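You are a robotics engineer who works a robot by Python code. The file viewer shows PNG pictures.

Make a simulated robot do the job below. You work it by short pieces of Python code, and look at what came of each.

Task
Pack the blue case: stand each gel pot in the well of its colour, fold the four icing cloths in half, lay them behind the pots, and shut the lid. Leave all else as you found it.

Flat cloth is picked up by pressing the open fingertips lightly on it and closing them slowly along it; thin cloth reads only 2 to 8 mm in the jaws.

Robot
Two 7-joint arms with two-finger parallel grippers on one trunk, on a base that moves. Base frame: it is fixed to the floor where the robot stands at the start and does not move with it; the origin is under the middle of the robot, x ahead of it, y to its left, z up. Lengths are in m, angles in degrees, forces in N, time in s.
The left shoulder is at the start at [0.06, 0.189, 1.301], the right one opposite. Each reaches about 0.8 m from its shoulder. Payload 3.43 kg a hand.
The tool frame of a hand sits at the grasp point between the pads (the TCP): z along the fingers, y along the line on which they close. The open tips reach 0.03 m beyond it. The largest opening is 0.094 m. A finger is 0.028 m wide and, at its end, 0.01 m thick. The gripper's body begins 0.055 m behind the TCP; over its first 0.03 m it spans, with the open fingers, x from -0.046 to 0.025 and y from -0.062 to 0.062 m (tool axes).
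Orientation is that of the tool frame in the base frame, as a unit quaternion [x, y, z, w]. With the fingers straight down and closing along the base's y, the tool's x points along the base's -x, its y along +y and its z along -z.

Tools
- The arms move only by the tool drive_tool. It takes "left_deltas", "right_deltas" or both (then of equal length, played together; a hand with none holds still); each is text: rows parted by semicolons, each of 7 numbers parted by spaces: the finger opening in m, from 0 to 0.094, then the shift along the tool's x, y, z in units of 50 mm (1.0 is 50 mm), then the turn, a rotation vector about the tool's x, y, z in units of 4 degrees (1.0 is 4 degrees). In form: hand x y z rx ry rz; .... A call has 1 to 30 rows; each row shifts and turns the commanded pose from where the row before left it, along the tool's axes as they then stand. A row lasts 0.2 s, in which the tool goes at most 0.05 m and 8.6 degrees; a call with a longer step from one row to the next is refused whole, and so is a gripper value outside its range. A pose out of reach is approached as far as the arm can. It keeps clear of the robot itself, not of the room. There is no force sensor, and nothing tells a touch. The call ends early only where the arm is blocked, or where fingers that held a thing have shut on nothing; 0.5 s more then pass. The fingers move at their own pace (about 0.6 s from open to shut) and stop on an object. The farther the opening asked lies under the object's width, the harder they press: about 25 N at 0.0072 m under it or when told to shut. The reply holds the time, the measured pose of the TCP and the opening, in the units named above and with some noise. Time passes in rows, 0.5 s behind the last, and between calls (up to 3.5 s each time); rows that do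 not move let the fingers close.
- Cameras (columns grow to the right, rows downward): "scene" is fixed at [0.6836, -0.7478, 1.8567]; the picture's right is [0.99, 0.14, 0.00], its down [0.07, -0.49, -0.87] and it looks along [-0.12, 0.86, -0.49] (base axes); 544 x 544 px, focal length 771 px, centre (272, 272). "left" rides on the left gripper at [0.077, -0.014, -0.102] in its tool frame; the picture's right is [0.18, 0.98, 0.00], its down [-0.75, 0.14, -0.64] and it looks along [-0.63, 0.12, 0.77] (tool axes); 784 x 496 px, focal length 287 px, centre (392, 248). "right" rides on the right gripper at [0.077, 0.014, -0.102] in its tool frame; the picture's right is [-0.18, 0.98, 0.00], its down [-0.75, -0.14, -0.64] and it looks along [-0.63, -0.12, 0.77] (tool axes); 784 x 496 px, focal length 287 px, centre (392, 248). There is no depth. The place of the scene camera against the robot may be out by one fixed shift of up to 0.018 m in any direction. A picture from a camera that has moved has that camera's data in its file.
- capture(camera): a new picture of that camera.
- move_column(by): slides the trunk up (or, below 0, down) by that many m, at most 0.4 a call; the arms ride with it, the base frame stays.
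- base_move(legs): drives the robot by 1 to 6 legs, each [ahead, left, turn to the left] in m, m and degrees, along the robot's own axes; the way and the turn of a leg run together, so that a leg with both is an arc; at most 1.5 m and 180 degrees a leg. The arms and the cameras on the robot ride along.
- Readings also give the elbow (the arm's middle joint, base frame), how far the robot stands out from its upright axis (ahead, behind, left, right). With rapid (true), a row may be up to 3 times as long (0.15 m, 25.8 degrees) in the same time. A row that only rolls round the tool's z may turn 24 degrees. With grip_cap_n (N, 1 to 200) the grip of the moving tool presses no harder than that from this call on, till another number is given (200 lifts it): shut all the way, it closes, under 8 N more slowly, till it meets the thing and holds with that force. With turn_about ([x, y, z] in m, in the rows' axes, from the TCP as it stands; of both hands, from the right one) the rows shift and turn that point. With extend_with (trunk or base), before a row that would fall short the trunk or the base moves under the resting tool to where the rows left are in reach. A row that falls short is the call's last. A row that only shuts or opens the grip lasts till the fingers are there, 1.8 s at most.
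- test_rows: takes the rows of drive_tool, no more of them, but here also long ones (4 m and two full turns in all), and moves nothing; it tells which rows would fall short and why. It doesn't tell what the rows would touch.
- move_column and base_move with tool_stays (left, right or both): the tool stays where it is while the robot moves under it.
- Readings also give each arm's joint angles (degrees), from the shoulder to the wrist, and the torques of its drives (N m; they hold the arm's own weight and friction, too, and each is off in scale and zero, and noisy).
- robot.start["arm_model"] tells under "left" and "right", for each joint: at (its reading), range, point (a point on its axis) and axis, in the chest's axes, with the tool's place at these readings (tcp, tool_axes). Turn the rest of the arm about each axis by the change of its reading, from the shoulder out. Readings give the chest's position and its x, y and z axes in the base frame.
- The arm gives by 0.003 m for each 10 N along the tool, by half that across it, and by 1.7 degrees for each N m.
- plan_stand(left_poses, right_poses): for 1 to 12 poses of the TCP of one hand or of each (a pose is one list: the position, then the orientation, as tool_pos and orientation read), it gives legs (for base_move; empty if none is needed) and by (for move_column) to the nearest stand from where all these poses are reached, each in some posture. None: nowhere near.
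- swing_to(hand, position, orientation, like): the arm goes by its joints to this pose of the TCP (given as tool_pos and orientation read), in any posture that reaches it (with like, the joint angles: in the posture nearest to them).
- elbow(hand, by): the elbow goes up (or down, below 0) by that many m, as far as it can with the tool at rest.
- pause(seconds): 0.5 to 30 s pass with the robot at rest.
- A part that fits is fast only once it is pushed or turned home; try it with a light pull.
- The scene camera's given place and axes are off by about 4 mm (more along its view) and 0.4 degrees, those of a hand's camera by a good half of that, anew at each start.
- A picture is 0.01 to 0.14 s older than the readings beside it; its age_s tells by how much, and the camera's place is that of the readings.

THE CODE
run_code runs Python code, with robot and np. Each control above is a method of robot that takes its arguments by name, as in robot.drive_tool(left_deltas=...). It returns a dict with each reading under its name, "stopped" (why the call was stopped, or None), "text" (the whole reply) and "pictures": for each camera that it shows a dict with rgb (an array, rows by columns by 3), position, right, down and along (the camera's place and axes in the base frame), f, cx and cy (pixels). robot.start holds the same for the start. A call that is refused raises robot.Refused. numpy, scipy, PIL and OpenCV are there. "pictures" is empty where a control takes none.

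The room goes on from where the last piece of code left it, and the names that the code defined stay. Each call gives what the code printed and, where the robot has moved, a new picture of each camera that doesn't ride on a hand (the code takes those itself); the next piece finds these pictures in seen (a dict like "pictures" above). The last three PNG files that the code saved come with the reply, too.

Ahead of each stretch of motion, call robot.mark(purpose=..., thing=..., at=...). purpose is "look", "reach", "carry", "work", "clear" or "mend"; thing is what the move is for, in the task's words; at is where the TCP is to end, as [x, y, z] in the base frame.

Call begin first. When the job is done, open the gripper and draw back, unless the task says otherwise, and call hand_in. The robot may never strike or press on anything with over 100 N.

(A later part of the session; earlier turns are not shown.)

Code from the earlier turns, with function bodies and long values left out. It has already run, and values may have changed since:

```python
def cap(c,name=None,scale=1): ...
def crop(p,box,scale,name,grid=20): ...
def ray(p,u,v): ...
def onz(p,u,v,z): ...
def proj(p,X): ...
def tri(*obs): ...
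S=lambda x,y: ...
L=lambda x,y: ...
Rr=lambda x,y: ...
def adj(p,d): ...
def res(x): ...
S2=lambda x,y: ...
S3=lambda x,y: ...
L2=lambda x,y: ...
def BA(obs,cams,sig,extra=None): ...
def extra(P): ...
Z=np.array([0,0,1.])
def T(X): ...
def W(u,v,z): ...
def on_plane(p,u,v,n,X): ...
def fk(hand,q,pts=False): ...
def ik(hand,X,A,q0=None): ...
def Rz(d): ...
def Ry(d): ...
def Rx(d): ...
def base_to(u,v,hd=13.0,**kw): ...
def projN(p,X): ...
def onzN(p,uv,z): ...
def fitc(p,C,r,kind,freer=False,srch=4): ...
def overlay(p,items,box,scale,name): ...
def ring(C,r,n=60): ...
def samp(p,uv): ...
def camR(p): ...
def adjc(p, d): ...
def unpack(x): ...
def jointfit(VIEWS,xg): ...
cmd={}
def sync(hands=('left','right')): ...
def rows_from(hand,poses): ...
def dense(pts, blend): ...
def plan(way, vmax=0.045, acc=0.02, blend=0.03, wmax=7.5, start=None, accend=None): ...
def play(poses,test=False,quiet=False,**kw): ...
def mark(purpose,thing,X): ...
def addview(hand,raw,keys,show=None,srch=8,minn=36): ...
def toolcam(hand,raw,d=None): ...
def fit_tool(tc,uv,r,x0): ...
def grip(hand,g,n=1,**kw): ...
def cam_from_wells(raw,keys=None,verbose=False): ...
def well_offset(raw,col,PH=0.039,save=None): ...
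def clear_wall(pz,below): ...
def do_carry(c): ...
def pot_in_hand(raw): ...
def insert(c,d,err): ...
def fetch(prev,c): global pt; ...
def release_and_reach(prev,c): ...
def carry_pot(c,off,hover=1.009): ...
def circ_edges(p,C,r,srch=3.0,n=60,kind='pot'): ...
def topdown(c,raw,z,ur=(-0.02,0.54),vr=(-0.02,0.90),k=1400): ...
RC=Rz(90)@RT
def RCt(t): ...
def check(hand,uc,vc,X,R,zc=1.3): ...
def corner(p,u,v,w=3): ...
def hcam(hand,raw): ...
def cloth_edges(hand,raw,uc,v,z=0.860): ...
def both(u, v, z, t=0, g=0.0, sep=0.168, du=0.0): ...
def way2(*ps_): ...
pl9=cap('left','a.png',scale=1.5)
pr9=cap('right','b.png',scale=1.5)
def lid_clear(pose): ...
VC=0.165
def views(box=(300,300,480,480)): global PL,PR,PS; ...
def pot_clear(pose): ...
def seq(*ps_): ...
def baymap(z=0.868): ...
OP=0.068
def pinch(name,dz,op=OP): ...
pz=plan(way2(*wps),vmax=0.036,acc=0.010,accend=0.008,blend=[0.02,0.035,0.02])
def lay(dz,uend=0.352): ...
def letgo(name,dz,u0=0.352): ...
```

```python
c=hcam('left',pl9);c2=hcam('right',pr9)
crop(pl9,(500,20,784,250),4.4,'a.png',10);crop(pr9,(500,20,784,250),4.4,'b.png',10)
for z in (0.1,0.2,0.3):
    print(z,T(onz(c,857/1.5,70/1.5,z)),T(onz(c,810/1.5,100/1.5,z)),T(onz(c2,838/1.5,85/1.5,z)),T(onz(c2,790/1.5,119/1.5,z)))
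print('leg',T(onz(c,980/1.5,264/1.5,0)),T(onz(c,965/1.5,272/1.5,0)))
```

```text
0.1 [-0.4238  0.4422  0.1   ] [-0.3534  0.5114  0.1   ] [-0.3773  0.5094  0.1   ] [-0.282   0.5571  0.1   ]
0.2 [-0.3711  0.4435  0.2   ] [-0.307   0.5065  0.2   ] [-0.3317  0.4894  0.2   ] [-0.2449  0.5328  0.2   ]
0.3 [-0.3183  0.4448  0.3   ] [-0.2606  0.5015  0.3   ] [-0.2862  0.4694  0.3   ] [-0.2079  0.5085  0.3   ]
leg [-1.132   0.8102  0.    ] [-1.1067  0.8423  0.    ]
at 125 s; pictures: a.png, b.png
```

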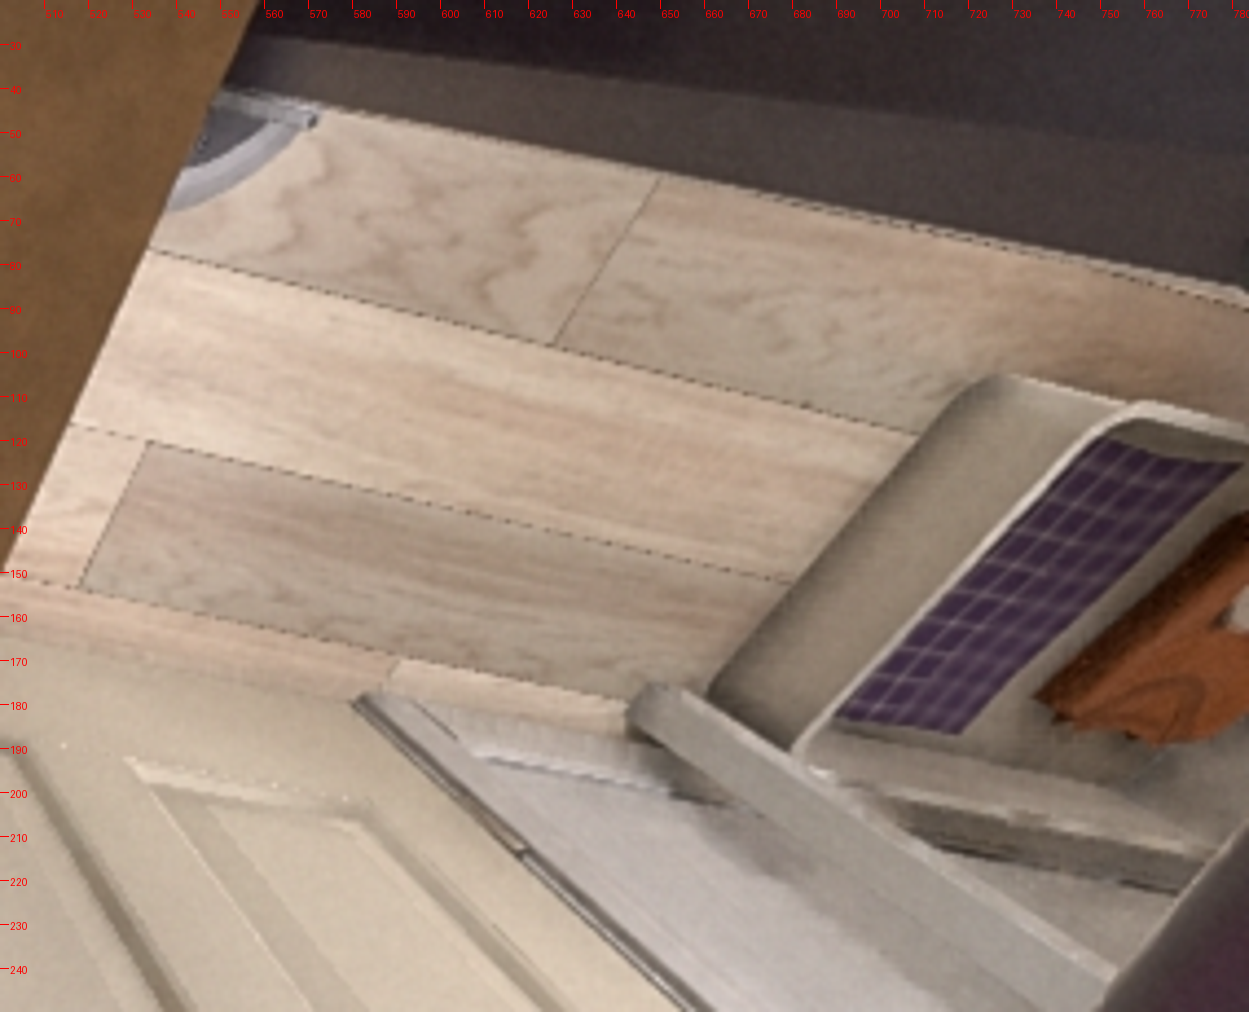

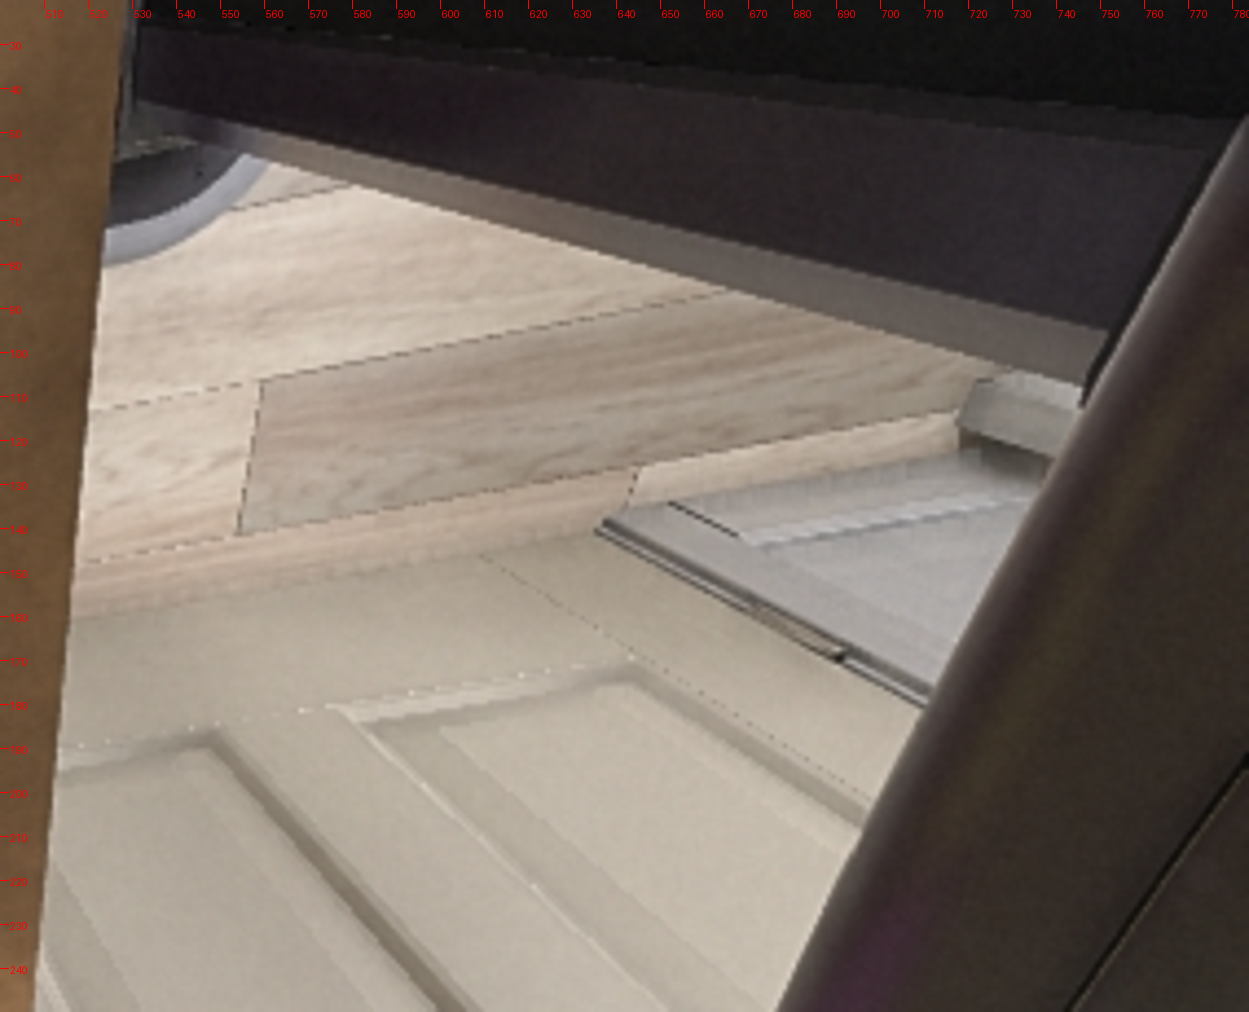

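```python
mark('reach','pink icing cloth',both(0.137,0.708,0.8575)['right'][0])
r=base_to(-0.26,0.52);sync()
wps=[both(0.19,0.52,1.0,0,OP),both(0.137,0.708,0.96,0,OP,du=0.001),both(0.137,0.708,0.915,0,OP,du=0.001)]
pz=plan(way2(*wps),vmax=0.045,acc=0.02,accend=0.012,blend=[0.06,0.04]);play(pz,test=True)
print(r['left_joint angles'],T(r['left_elbow']))
```

```text
base [-0.2561  0.5183] 12.8 None
12 every row is in reach
[-32.6, 52.2, 16.2, 73.2, -0.4, 38.0, 122.7] [0.0421 0.5557 1.426 ]
at 127 s; pictures: scene
```

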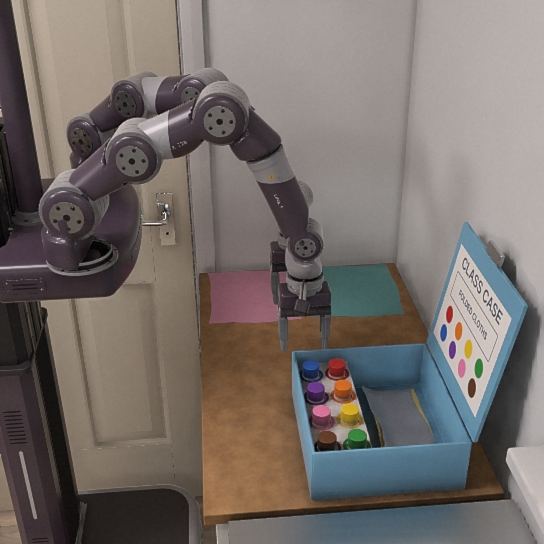

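```python
wps=[both(0.19,0.52,1.0,0,OP),both(0.137,0.709,0.96,0,OP,du=0.001),both(0.137,0.709,0.8575,0,OP,du=0.001)]
pz=plan(way2(*wps),vmax=0.045,acc=0.02,accend=0.007,blend=[0.06,0.04])
r=play(pz);print(T(r['left_elbow']),r['left_joint torques'],r['right_joint torques']);views((190,180,370,360))
for h,p_,vs in (('left',PL,(0.78,0.793,0.81)),('right',PR,(0.61,0.625,0.64))):
    for v in vs:
        e=cloth_edges(h,p_,0.137,v);print(h,v,e,e.mean(),np.diff(e))
```

```text
left n 14 t 129.8 at [0.1376 0.7935 0.8884] err mm [0.1 0.5 0.9] deg [0.02 0.16 0.07] gap 0.068
right n 14 t 129.8 at [0.1369 0.6257 0.8898] err mm [0.4 0.7 2.3] deg [-0.07  0.09 -0.34] gap 0.068
[0.0813 0.7788 1.3609] [0.41, -11.76, -5.73, -1.13, 0.0, 0.15, 0.07] [-0.72, -14.59, -6.91, -2.53, 0.14, 0.07, 0.0]
left 0.78 [0.0306 0.2434] 0.137 [0.2128]
left 0.793 [0.0302 0.2428] 0.1365 [0.2126]
left 0.81 [0.0286 0.2426] 0.13559999999999997 [0.214]
right 0.61 [0.0244 0.2424] 0.1333999999999999 [0.218]
right 0.625 [0.0262 0.2432] 0.13469999999999993 [0.217]
right 0.64 [0.0282 0.243 ] 0.13559999999999997 [0.2148]
at 130 s; pictures: scene, a.png, b.png, c.png
```

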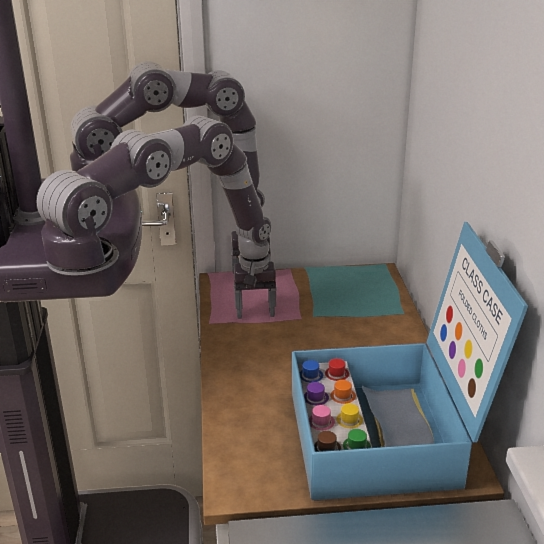

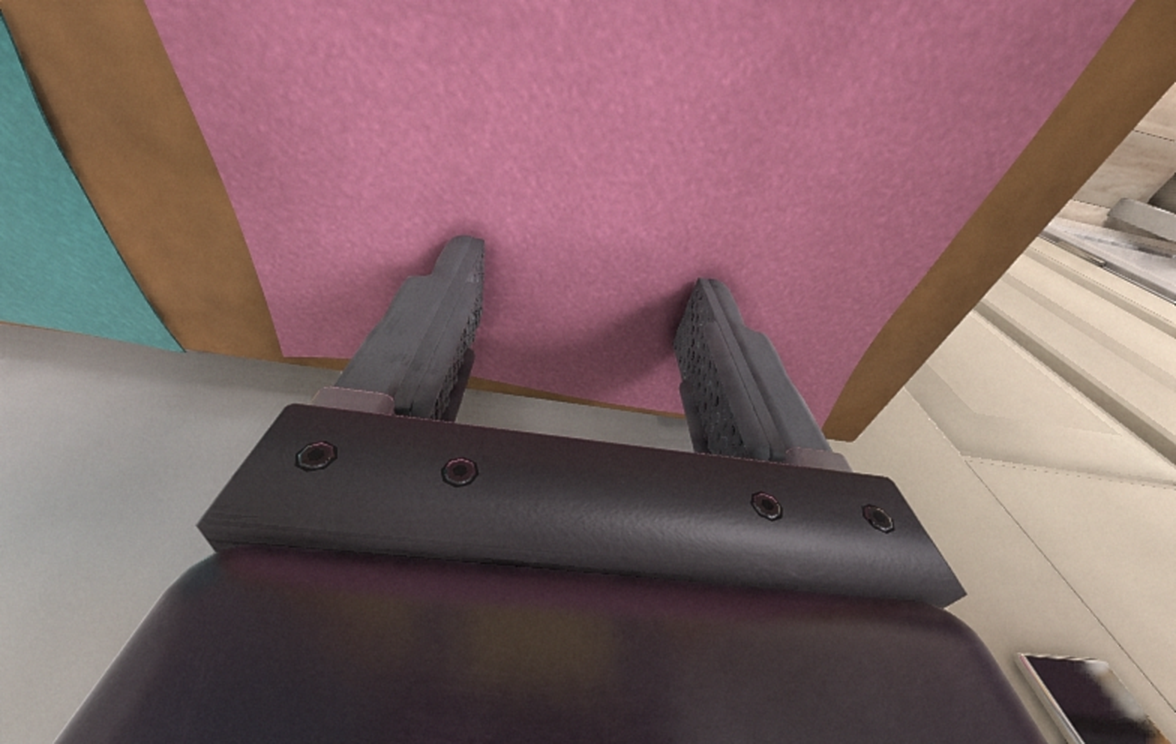

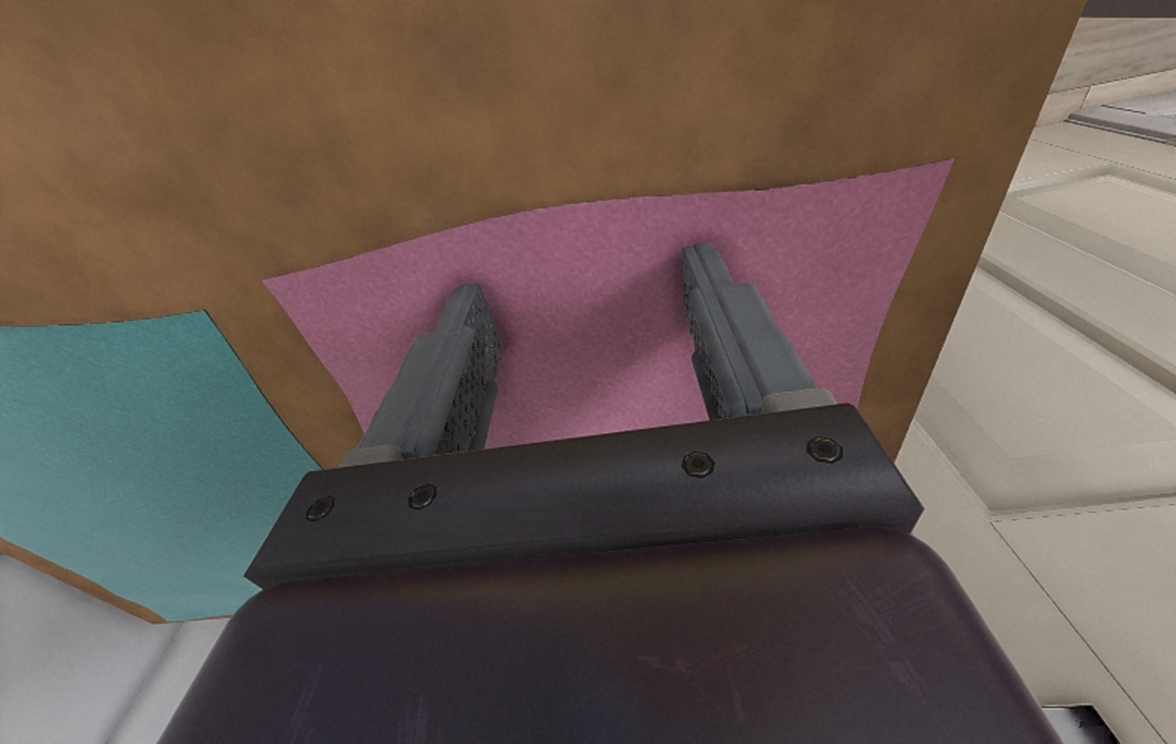

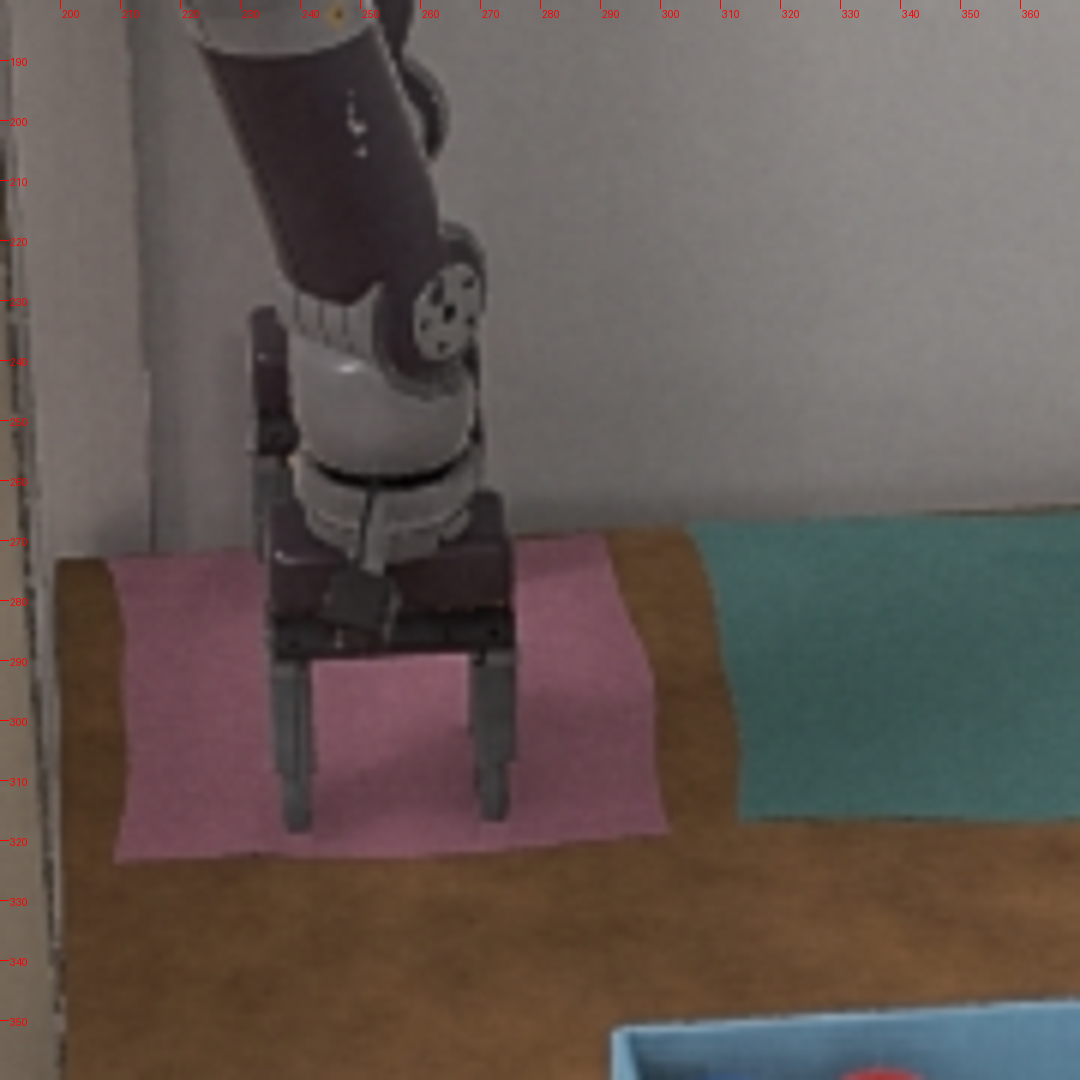

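```python
r=pinch('pink icing cloth',{'left':0.0022,'right':0.0007});views((190,180,370,360))
```

```text
STOPPED stopped in row 3 (left hand): the held thing left the tool; the commanded pose is now the measured one
time_s: 131.4
left_tool_pos: [0.3874, 0.9724, 0.8884]
left_orientation: [0.783, -0.622, -0.002, 0.004]
left_finger_gap: 0.0564
left_joint angles: [13.9, 54.7, 34.8, 85.5, -0.1, 5.4, 76.2]
left_joint torques: [-0.61, -12.07, -6.52, -1.74, -0.08, -0.21, -0.1]
left_elbow: [0.336, 0.946, 1.3609]
right_tool_pos: [0.4255, 0.8099, 0.8895]
right_orientation: [0.782, -0.623, 0.001, 0.002]
right_finger_gap: 0.054
right_joint angles: [-41.3, 74.9, 5.9, 77.7, -0.2, 21.5, -48.5]
right_joint torques: [-0.58, -15.57, -7.72, -2.66, 0.18, -0.25, -0.06]
right_elbow: [0.348, 0.703, 1.3353]
left joints allow a turn about the tool's z of: [360.0, -260.0]
right joints allow a turn about the tool's z of: [220.0, -120.0]
trunk travel left (down, up): [-0.875, 0.115]
robot x, y, heading: [0.066, 0.6154, 12.8]
stands out: [0.45, 0.26, 0.32, 0.28]
chest position: [0.0642, 0.6189, 1.3023]
chest axes: [[0.9742, 0.2255, -0.0013], [-0.2255, 0.9742, -0.0009], [0.001, 0.0012, 1.0]]
stopped in row 3 (left hand): the held thing left the tool; the commanded pose is now the measured one
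Traceback (most recent call last):
  File "code61", line 2, in <module>
    r=pinch('pink icing cloth',{'left':0.0022,'right':0.0007});views((190,180,370,360))
  File "code53", line 8, in pinch
    return play(ps_)
  File "code14", line 59, in play
    print('STOPPED',r['stopped']);print(r['text']);sync(list(poses));raise RuntimeError('stopped')
                                                                     ^^^^^^^^^^^^^^^^^^^^^^^^^^^^^
RuntimeError: stopped
at 132 s; pictures: scene
```

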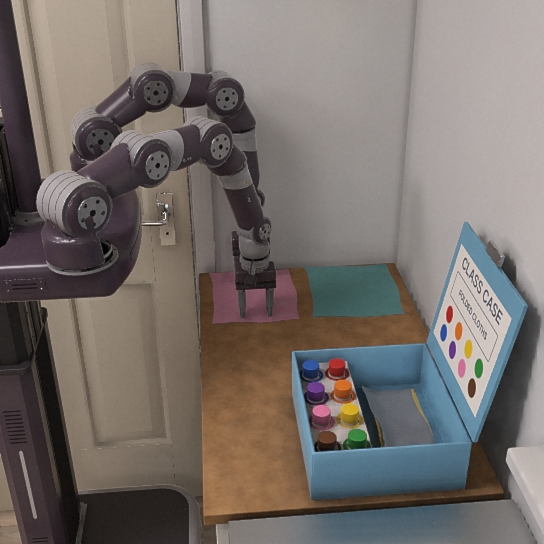

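```python
views((190,180,370,360));print({h:T(cmd[h][0]) for h in cmd})
```

```text
{'left': array([0.1375, 0.7938, 0.8884]), 'right': array([0.1381, 0.6269, 0.8895])}
at 132 s; pictures: a.png, b.png, c.png
```

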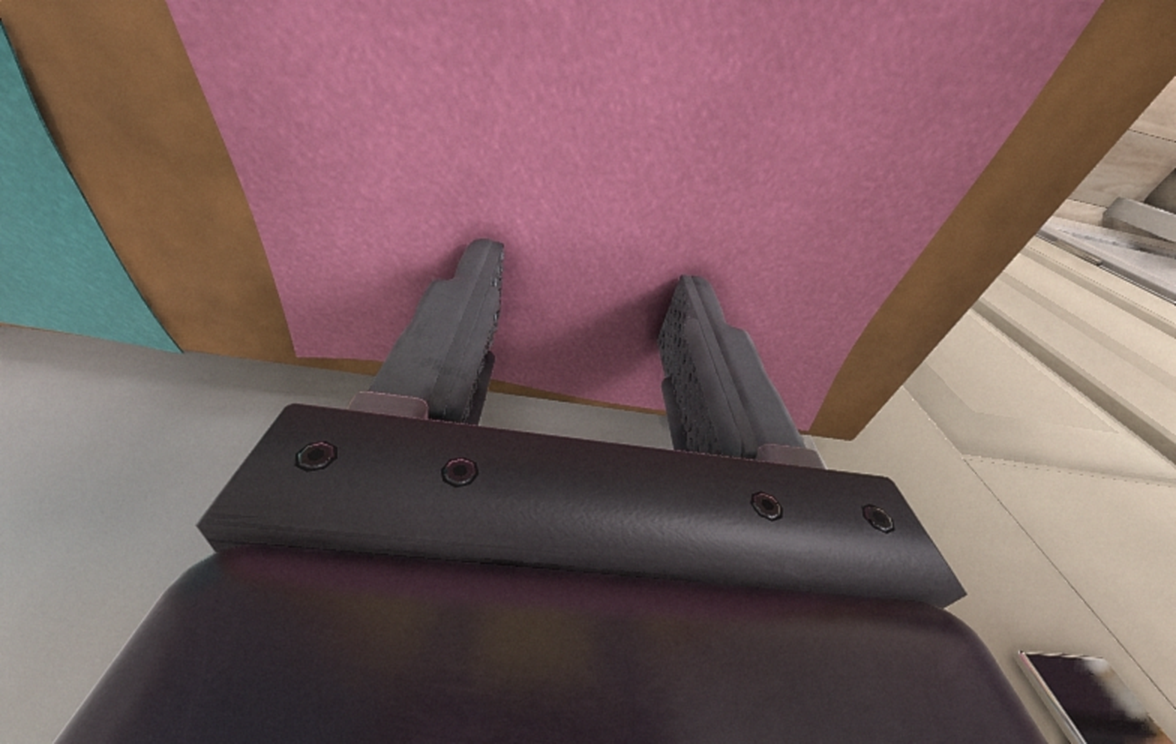

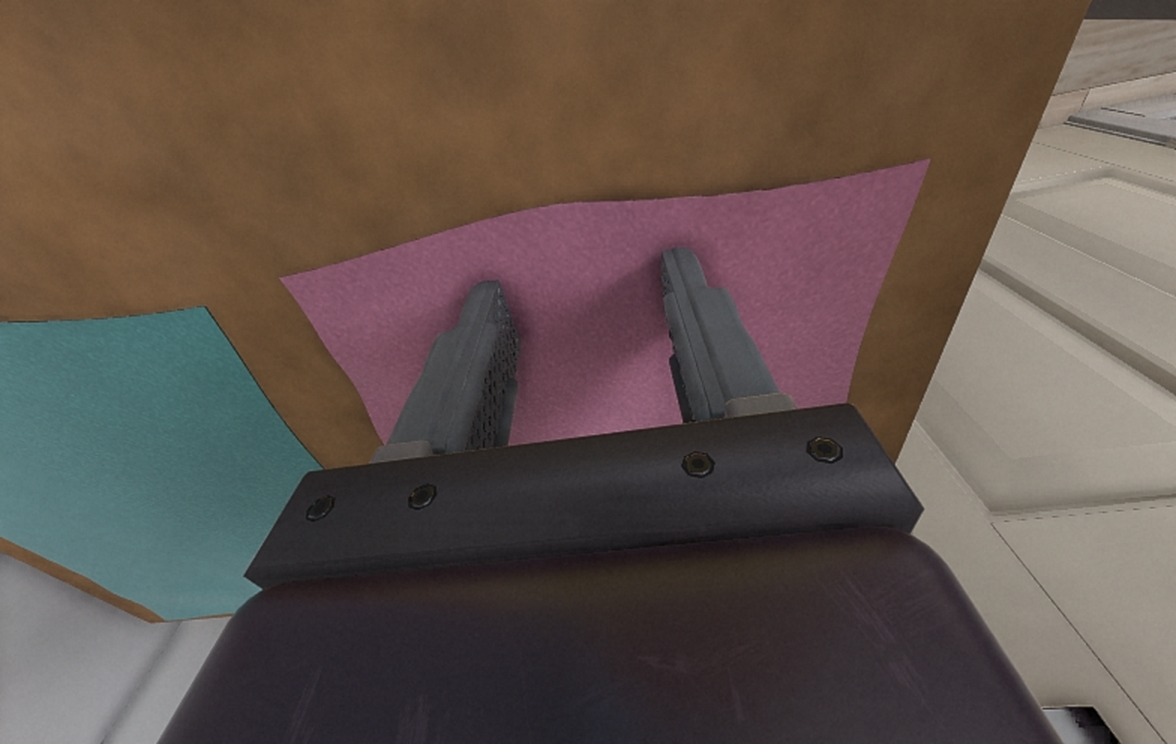

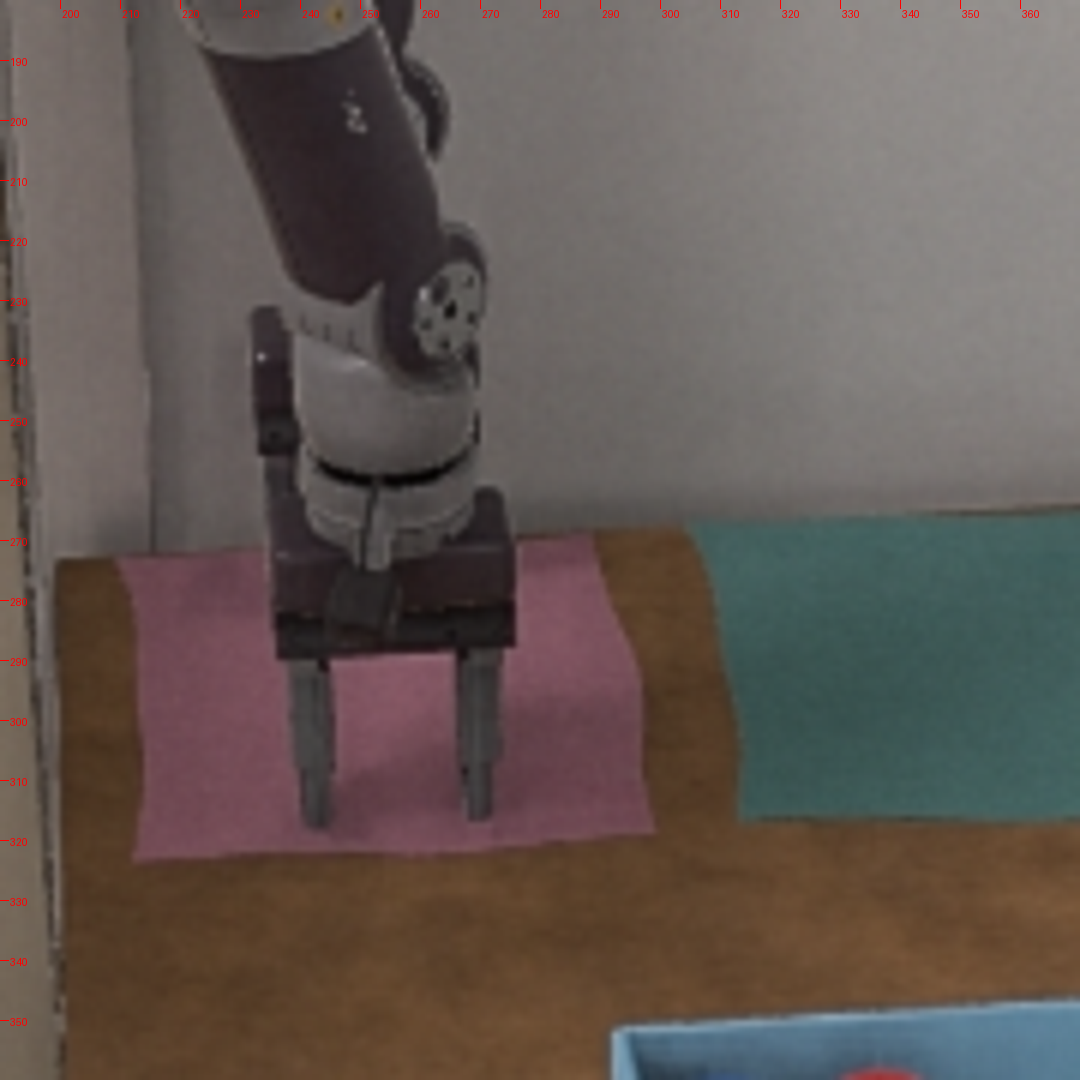

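```python
def pinch(name,dz,gs):
    mark('work',name,cmd['right'][0]);ps_={}
    for h in ('left','right'):
        X,R,_=cmd[h];ps_[h]=[(X-Z*dz[h]+Z*0.00012*i,RC,float(g)) for i,g in enumerate(gs)]
    return play(ps_)
r=pinch('pink icing cloth',{'left':0.0027,'right':0.0027},[0.051,0.045,0.039,0.033,0.026,0.019,0.012,0.0]);views((190,180,370,360))
```

```text
left n 8 t 138.8 at [0.1371 0.7937 0.8886] err mm [-0.4 -0.1  2.1] deg [ 0.07 -0.09 -0.18] gap 0.0024
right n 8 t 138.8 at [0.1373 0.6276 0.8896] err mm [-0.8  0.7  2. ] deg [0.   0.   0.07] gap 0.0028
at 139 s; pictures: scene, a.png, b.png, c.png
```

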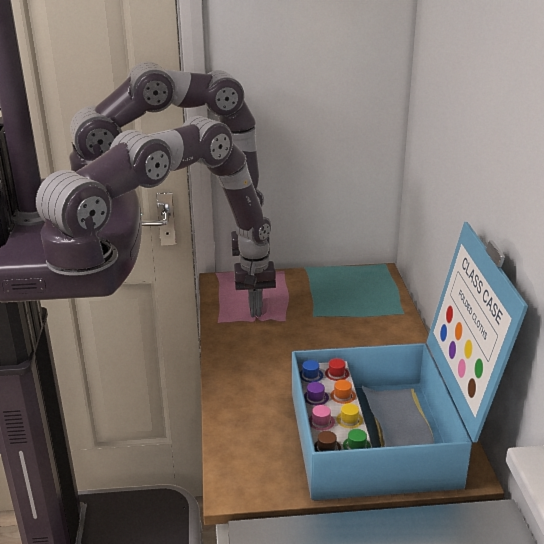

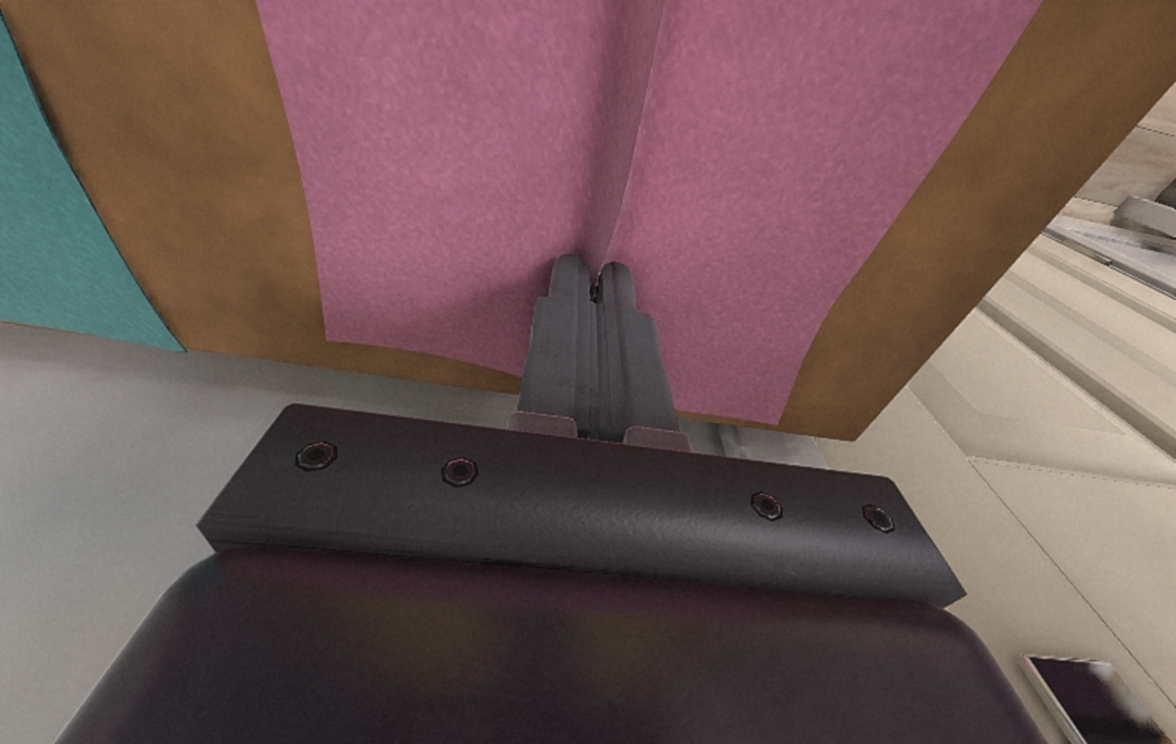

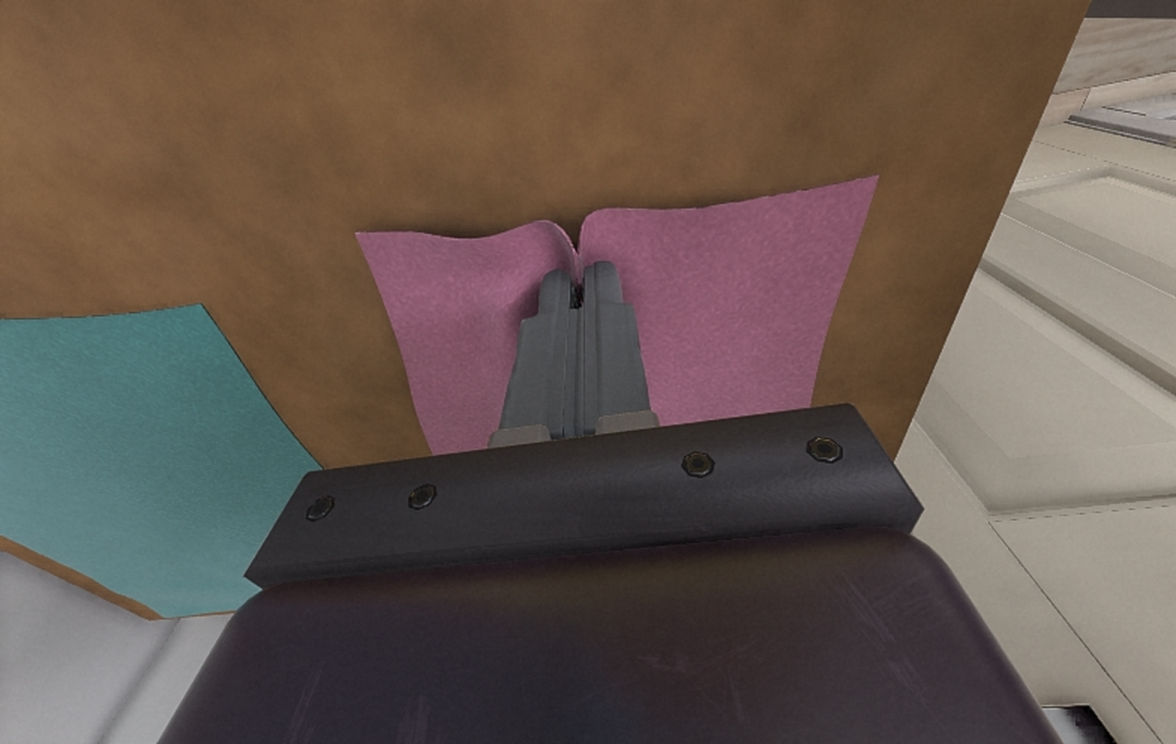

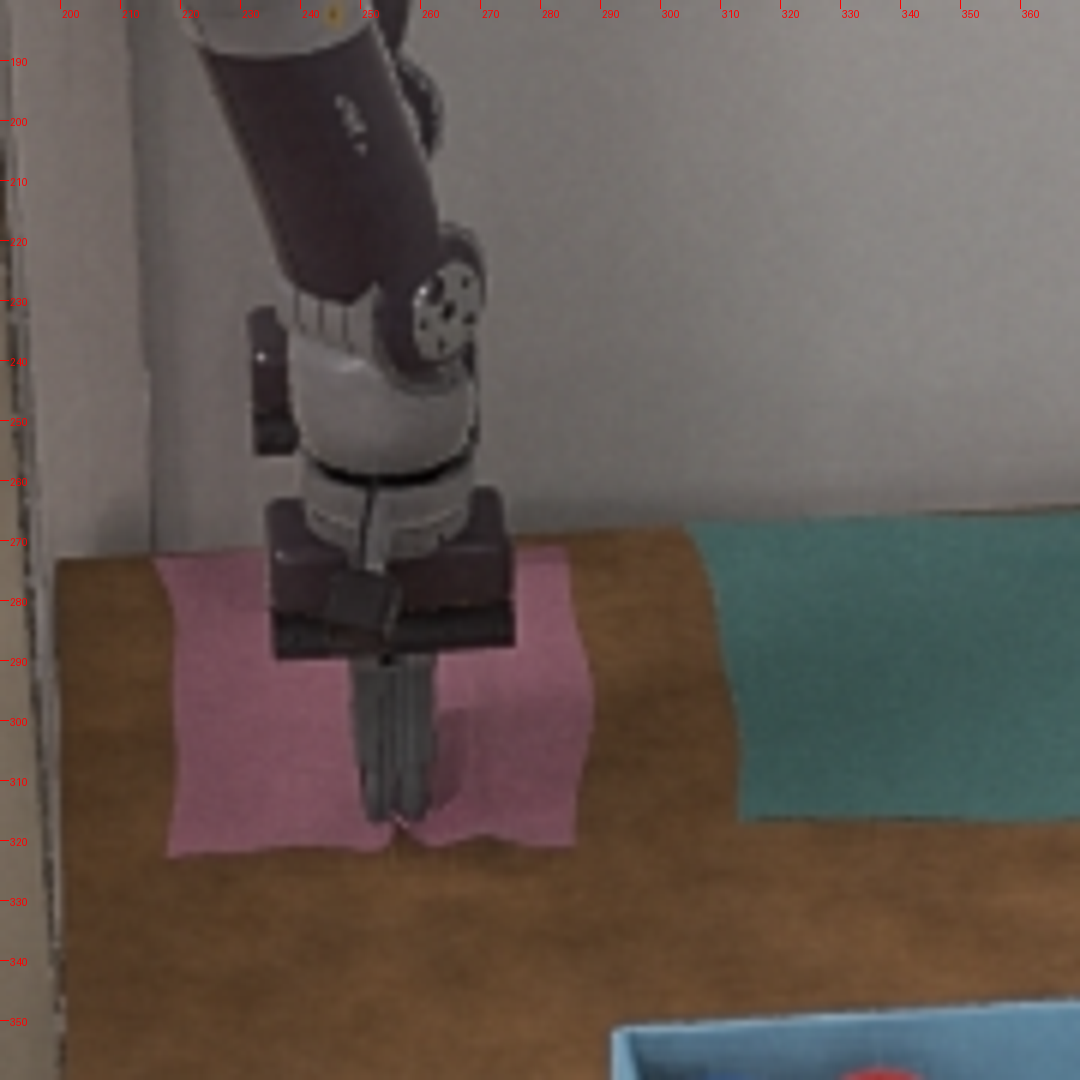

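```python
SEP=0.167
wps=[both(0.138,0.7105,0.99,0,sep=SEP),both(0.15,0.68,1.09,2,sep=SEP),both(0.21,0.52,1.095,8,sep=SEP)]
pz=plan(way2(*wps),vmax=0.036,acc=0.010,accend=0.012,blend=[0.04,0.05]);play(pz,test=True)
mark('work','pink icing cloth',pz['right'][-1][0])
r=play(pz)
mark('carry','pink icing cloth',both(0.352,0.161,0.897)['right'][0])
r=base_to(-0.125,0.32);sync()
print({h:T(cmd[h][0]) for h in cmd},r['left_finger_gap'],r['right_finger_gap']);views((270,240,450,420))
```

```text
14 every row is in reach
left n 14 t 142.8 at [0.204  0.6011 1.1247] err mm [-1.8 -2.4 -0. ] deg [ 0.11 -0.26  0.12] gap 0.002
right n 14 t 142.8 at [0.2057 0.4332 1.1233] err mm [-0.1 -3.3 -1.4] deg [ 0.39 -0.05 -0.02] gap 0.0024
base [-0.126  0.322] 13.1 None
{'left': array([0.3378, 0.4019, 1.124 ]), 'right': array([0.3393, 0.2343, 1.1235])} 0.002 0.0024
at 146 s; pictures: scene, a.png, b.png, c.png
```

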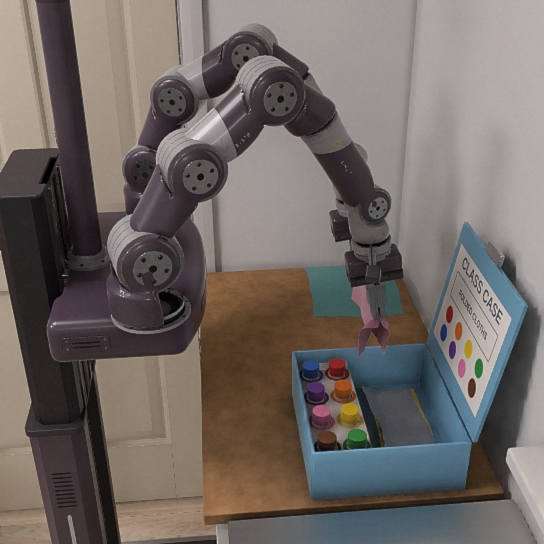

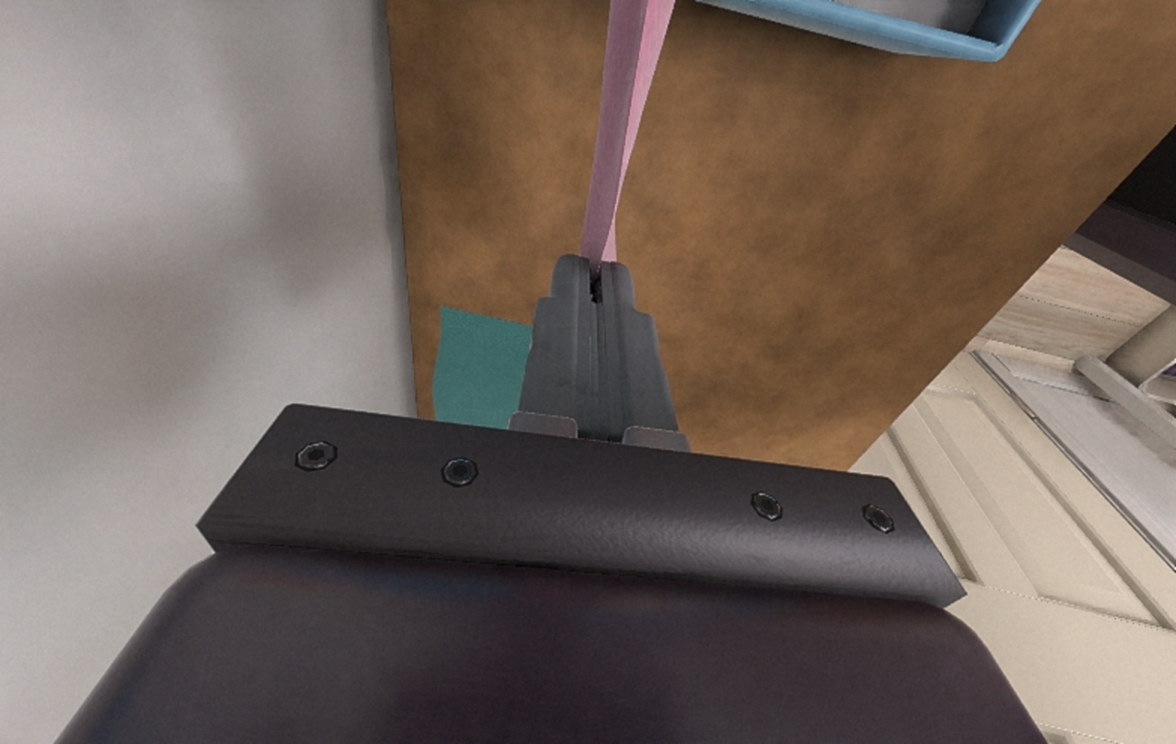

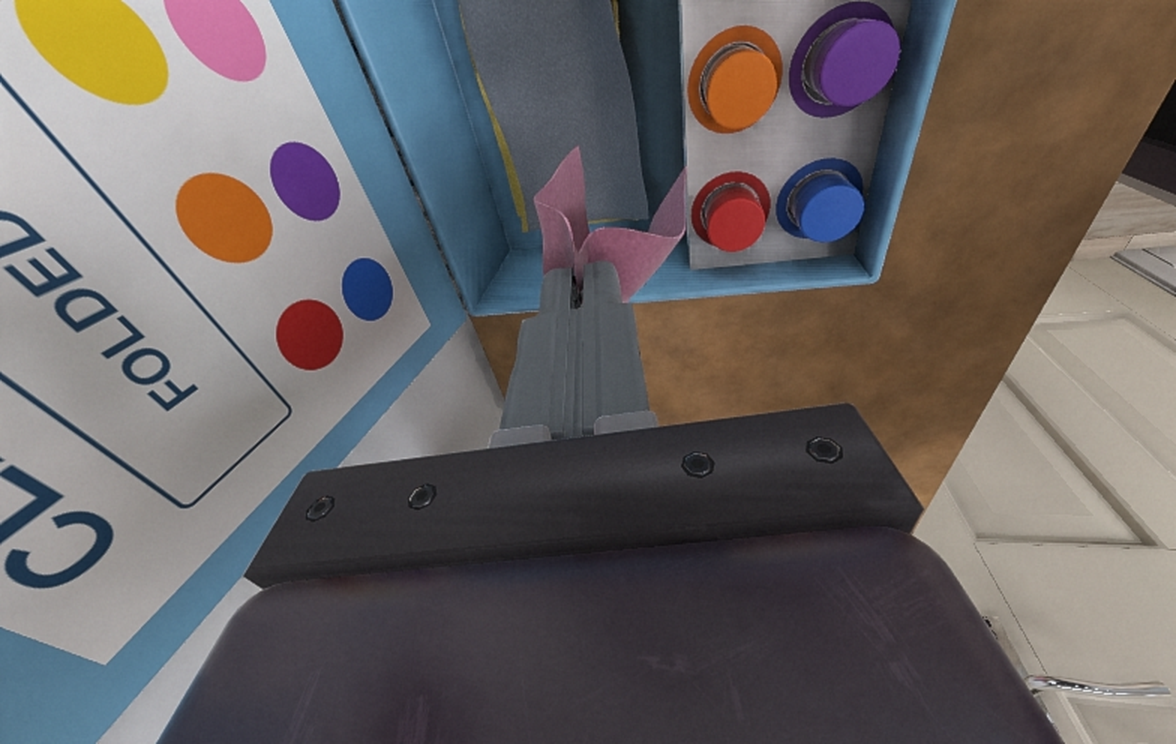

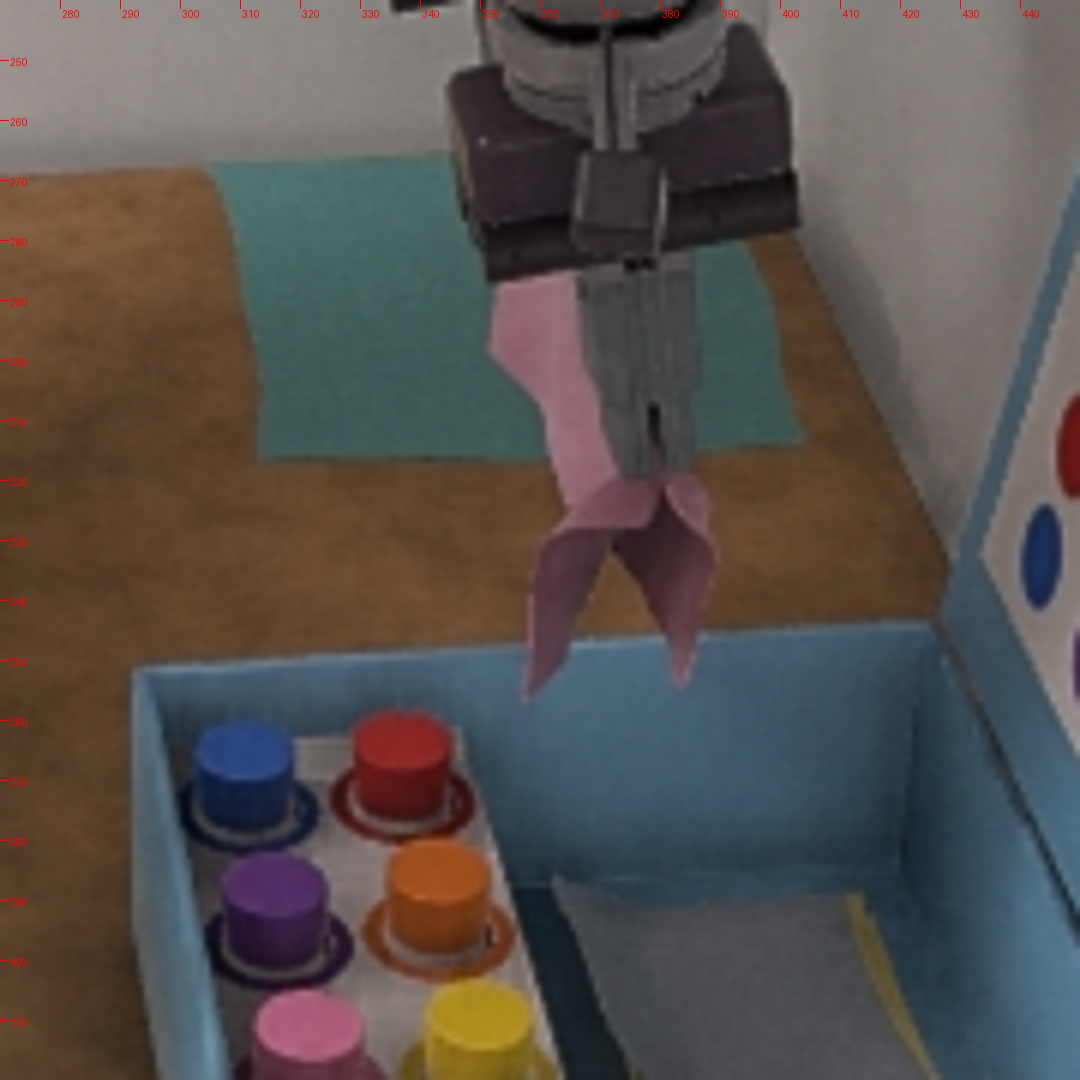

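```python
VC=0.162
wps=[both(0.40,VC,1.09,18,du=-0.003,sep=SEP),both(0.433,VC,0.968,26,du=-0.003,sep=SEP)]
pz=plan(way2(*wps),vmax=0.036,acc=0.010,accend=0.008,blend=[0.025]);play(pz,test=True)
print([round(lid_clear({h:pz[h][i] for h in pz}),3) for i in range(len(pz['left']))])
r=play(pz);views()
```

```text
12 every row is in reach
[np.float64(0.103), np.float64(0.099), np.float64(0.092), np.float64(0.084), np.float64(0.076), np.float64(0.067), np.float64(0.056), np.float64(0.045), np.float64(0.036), np.float64(0.03), np.float64(0.026), np.float64(0.024)]
left n 12 t 150.1 at [0.4191 0.2458 0.9952] err mm [0.8 0.3 0.2] deg [0.38 0.22 0.25] gap 0.002
right n 12 t 150.1 at [0.4221 0.0792 0.9949] err mm [ 0.8  0.7 -0.1] deg [0.   0.34 0.16] gap 0.0024
at 151 s; pictures: scene, a.png, b.png, c.png
```

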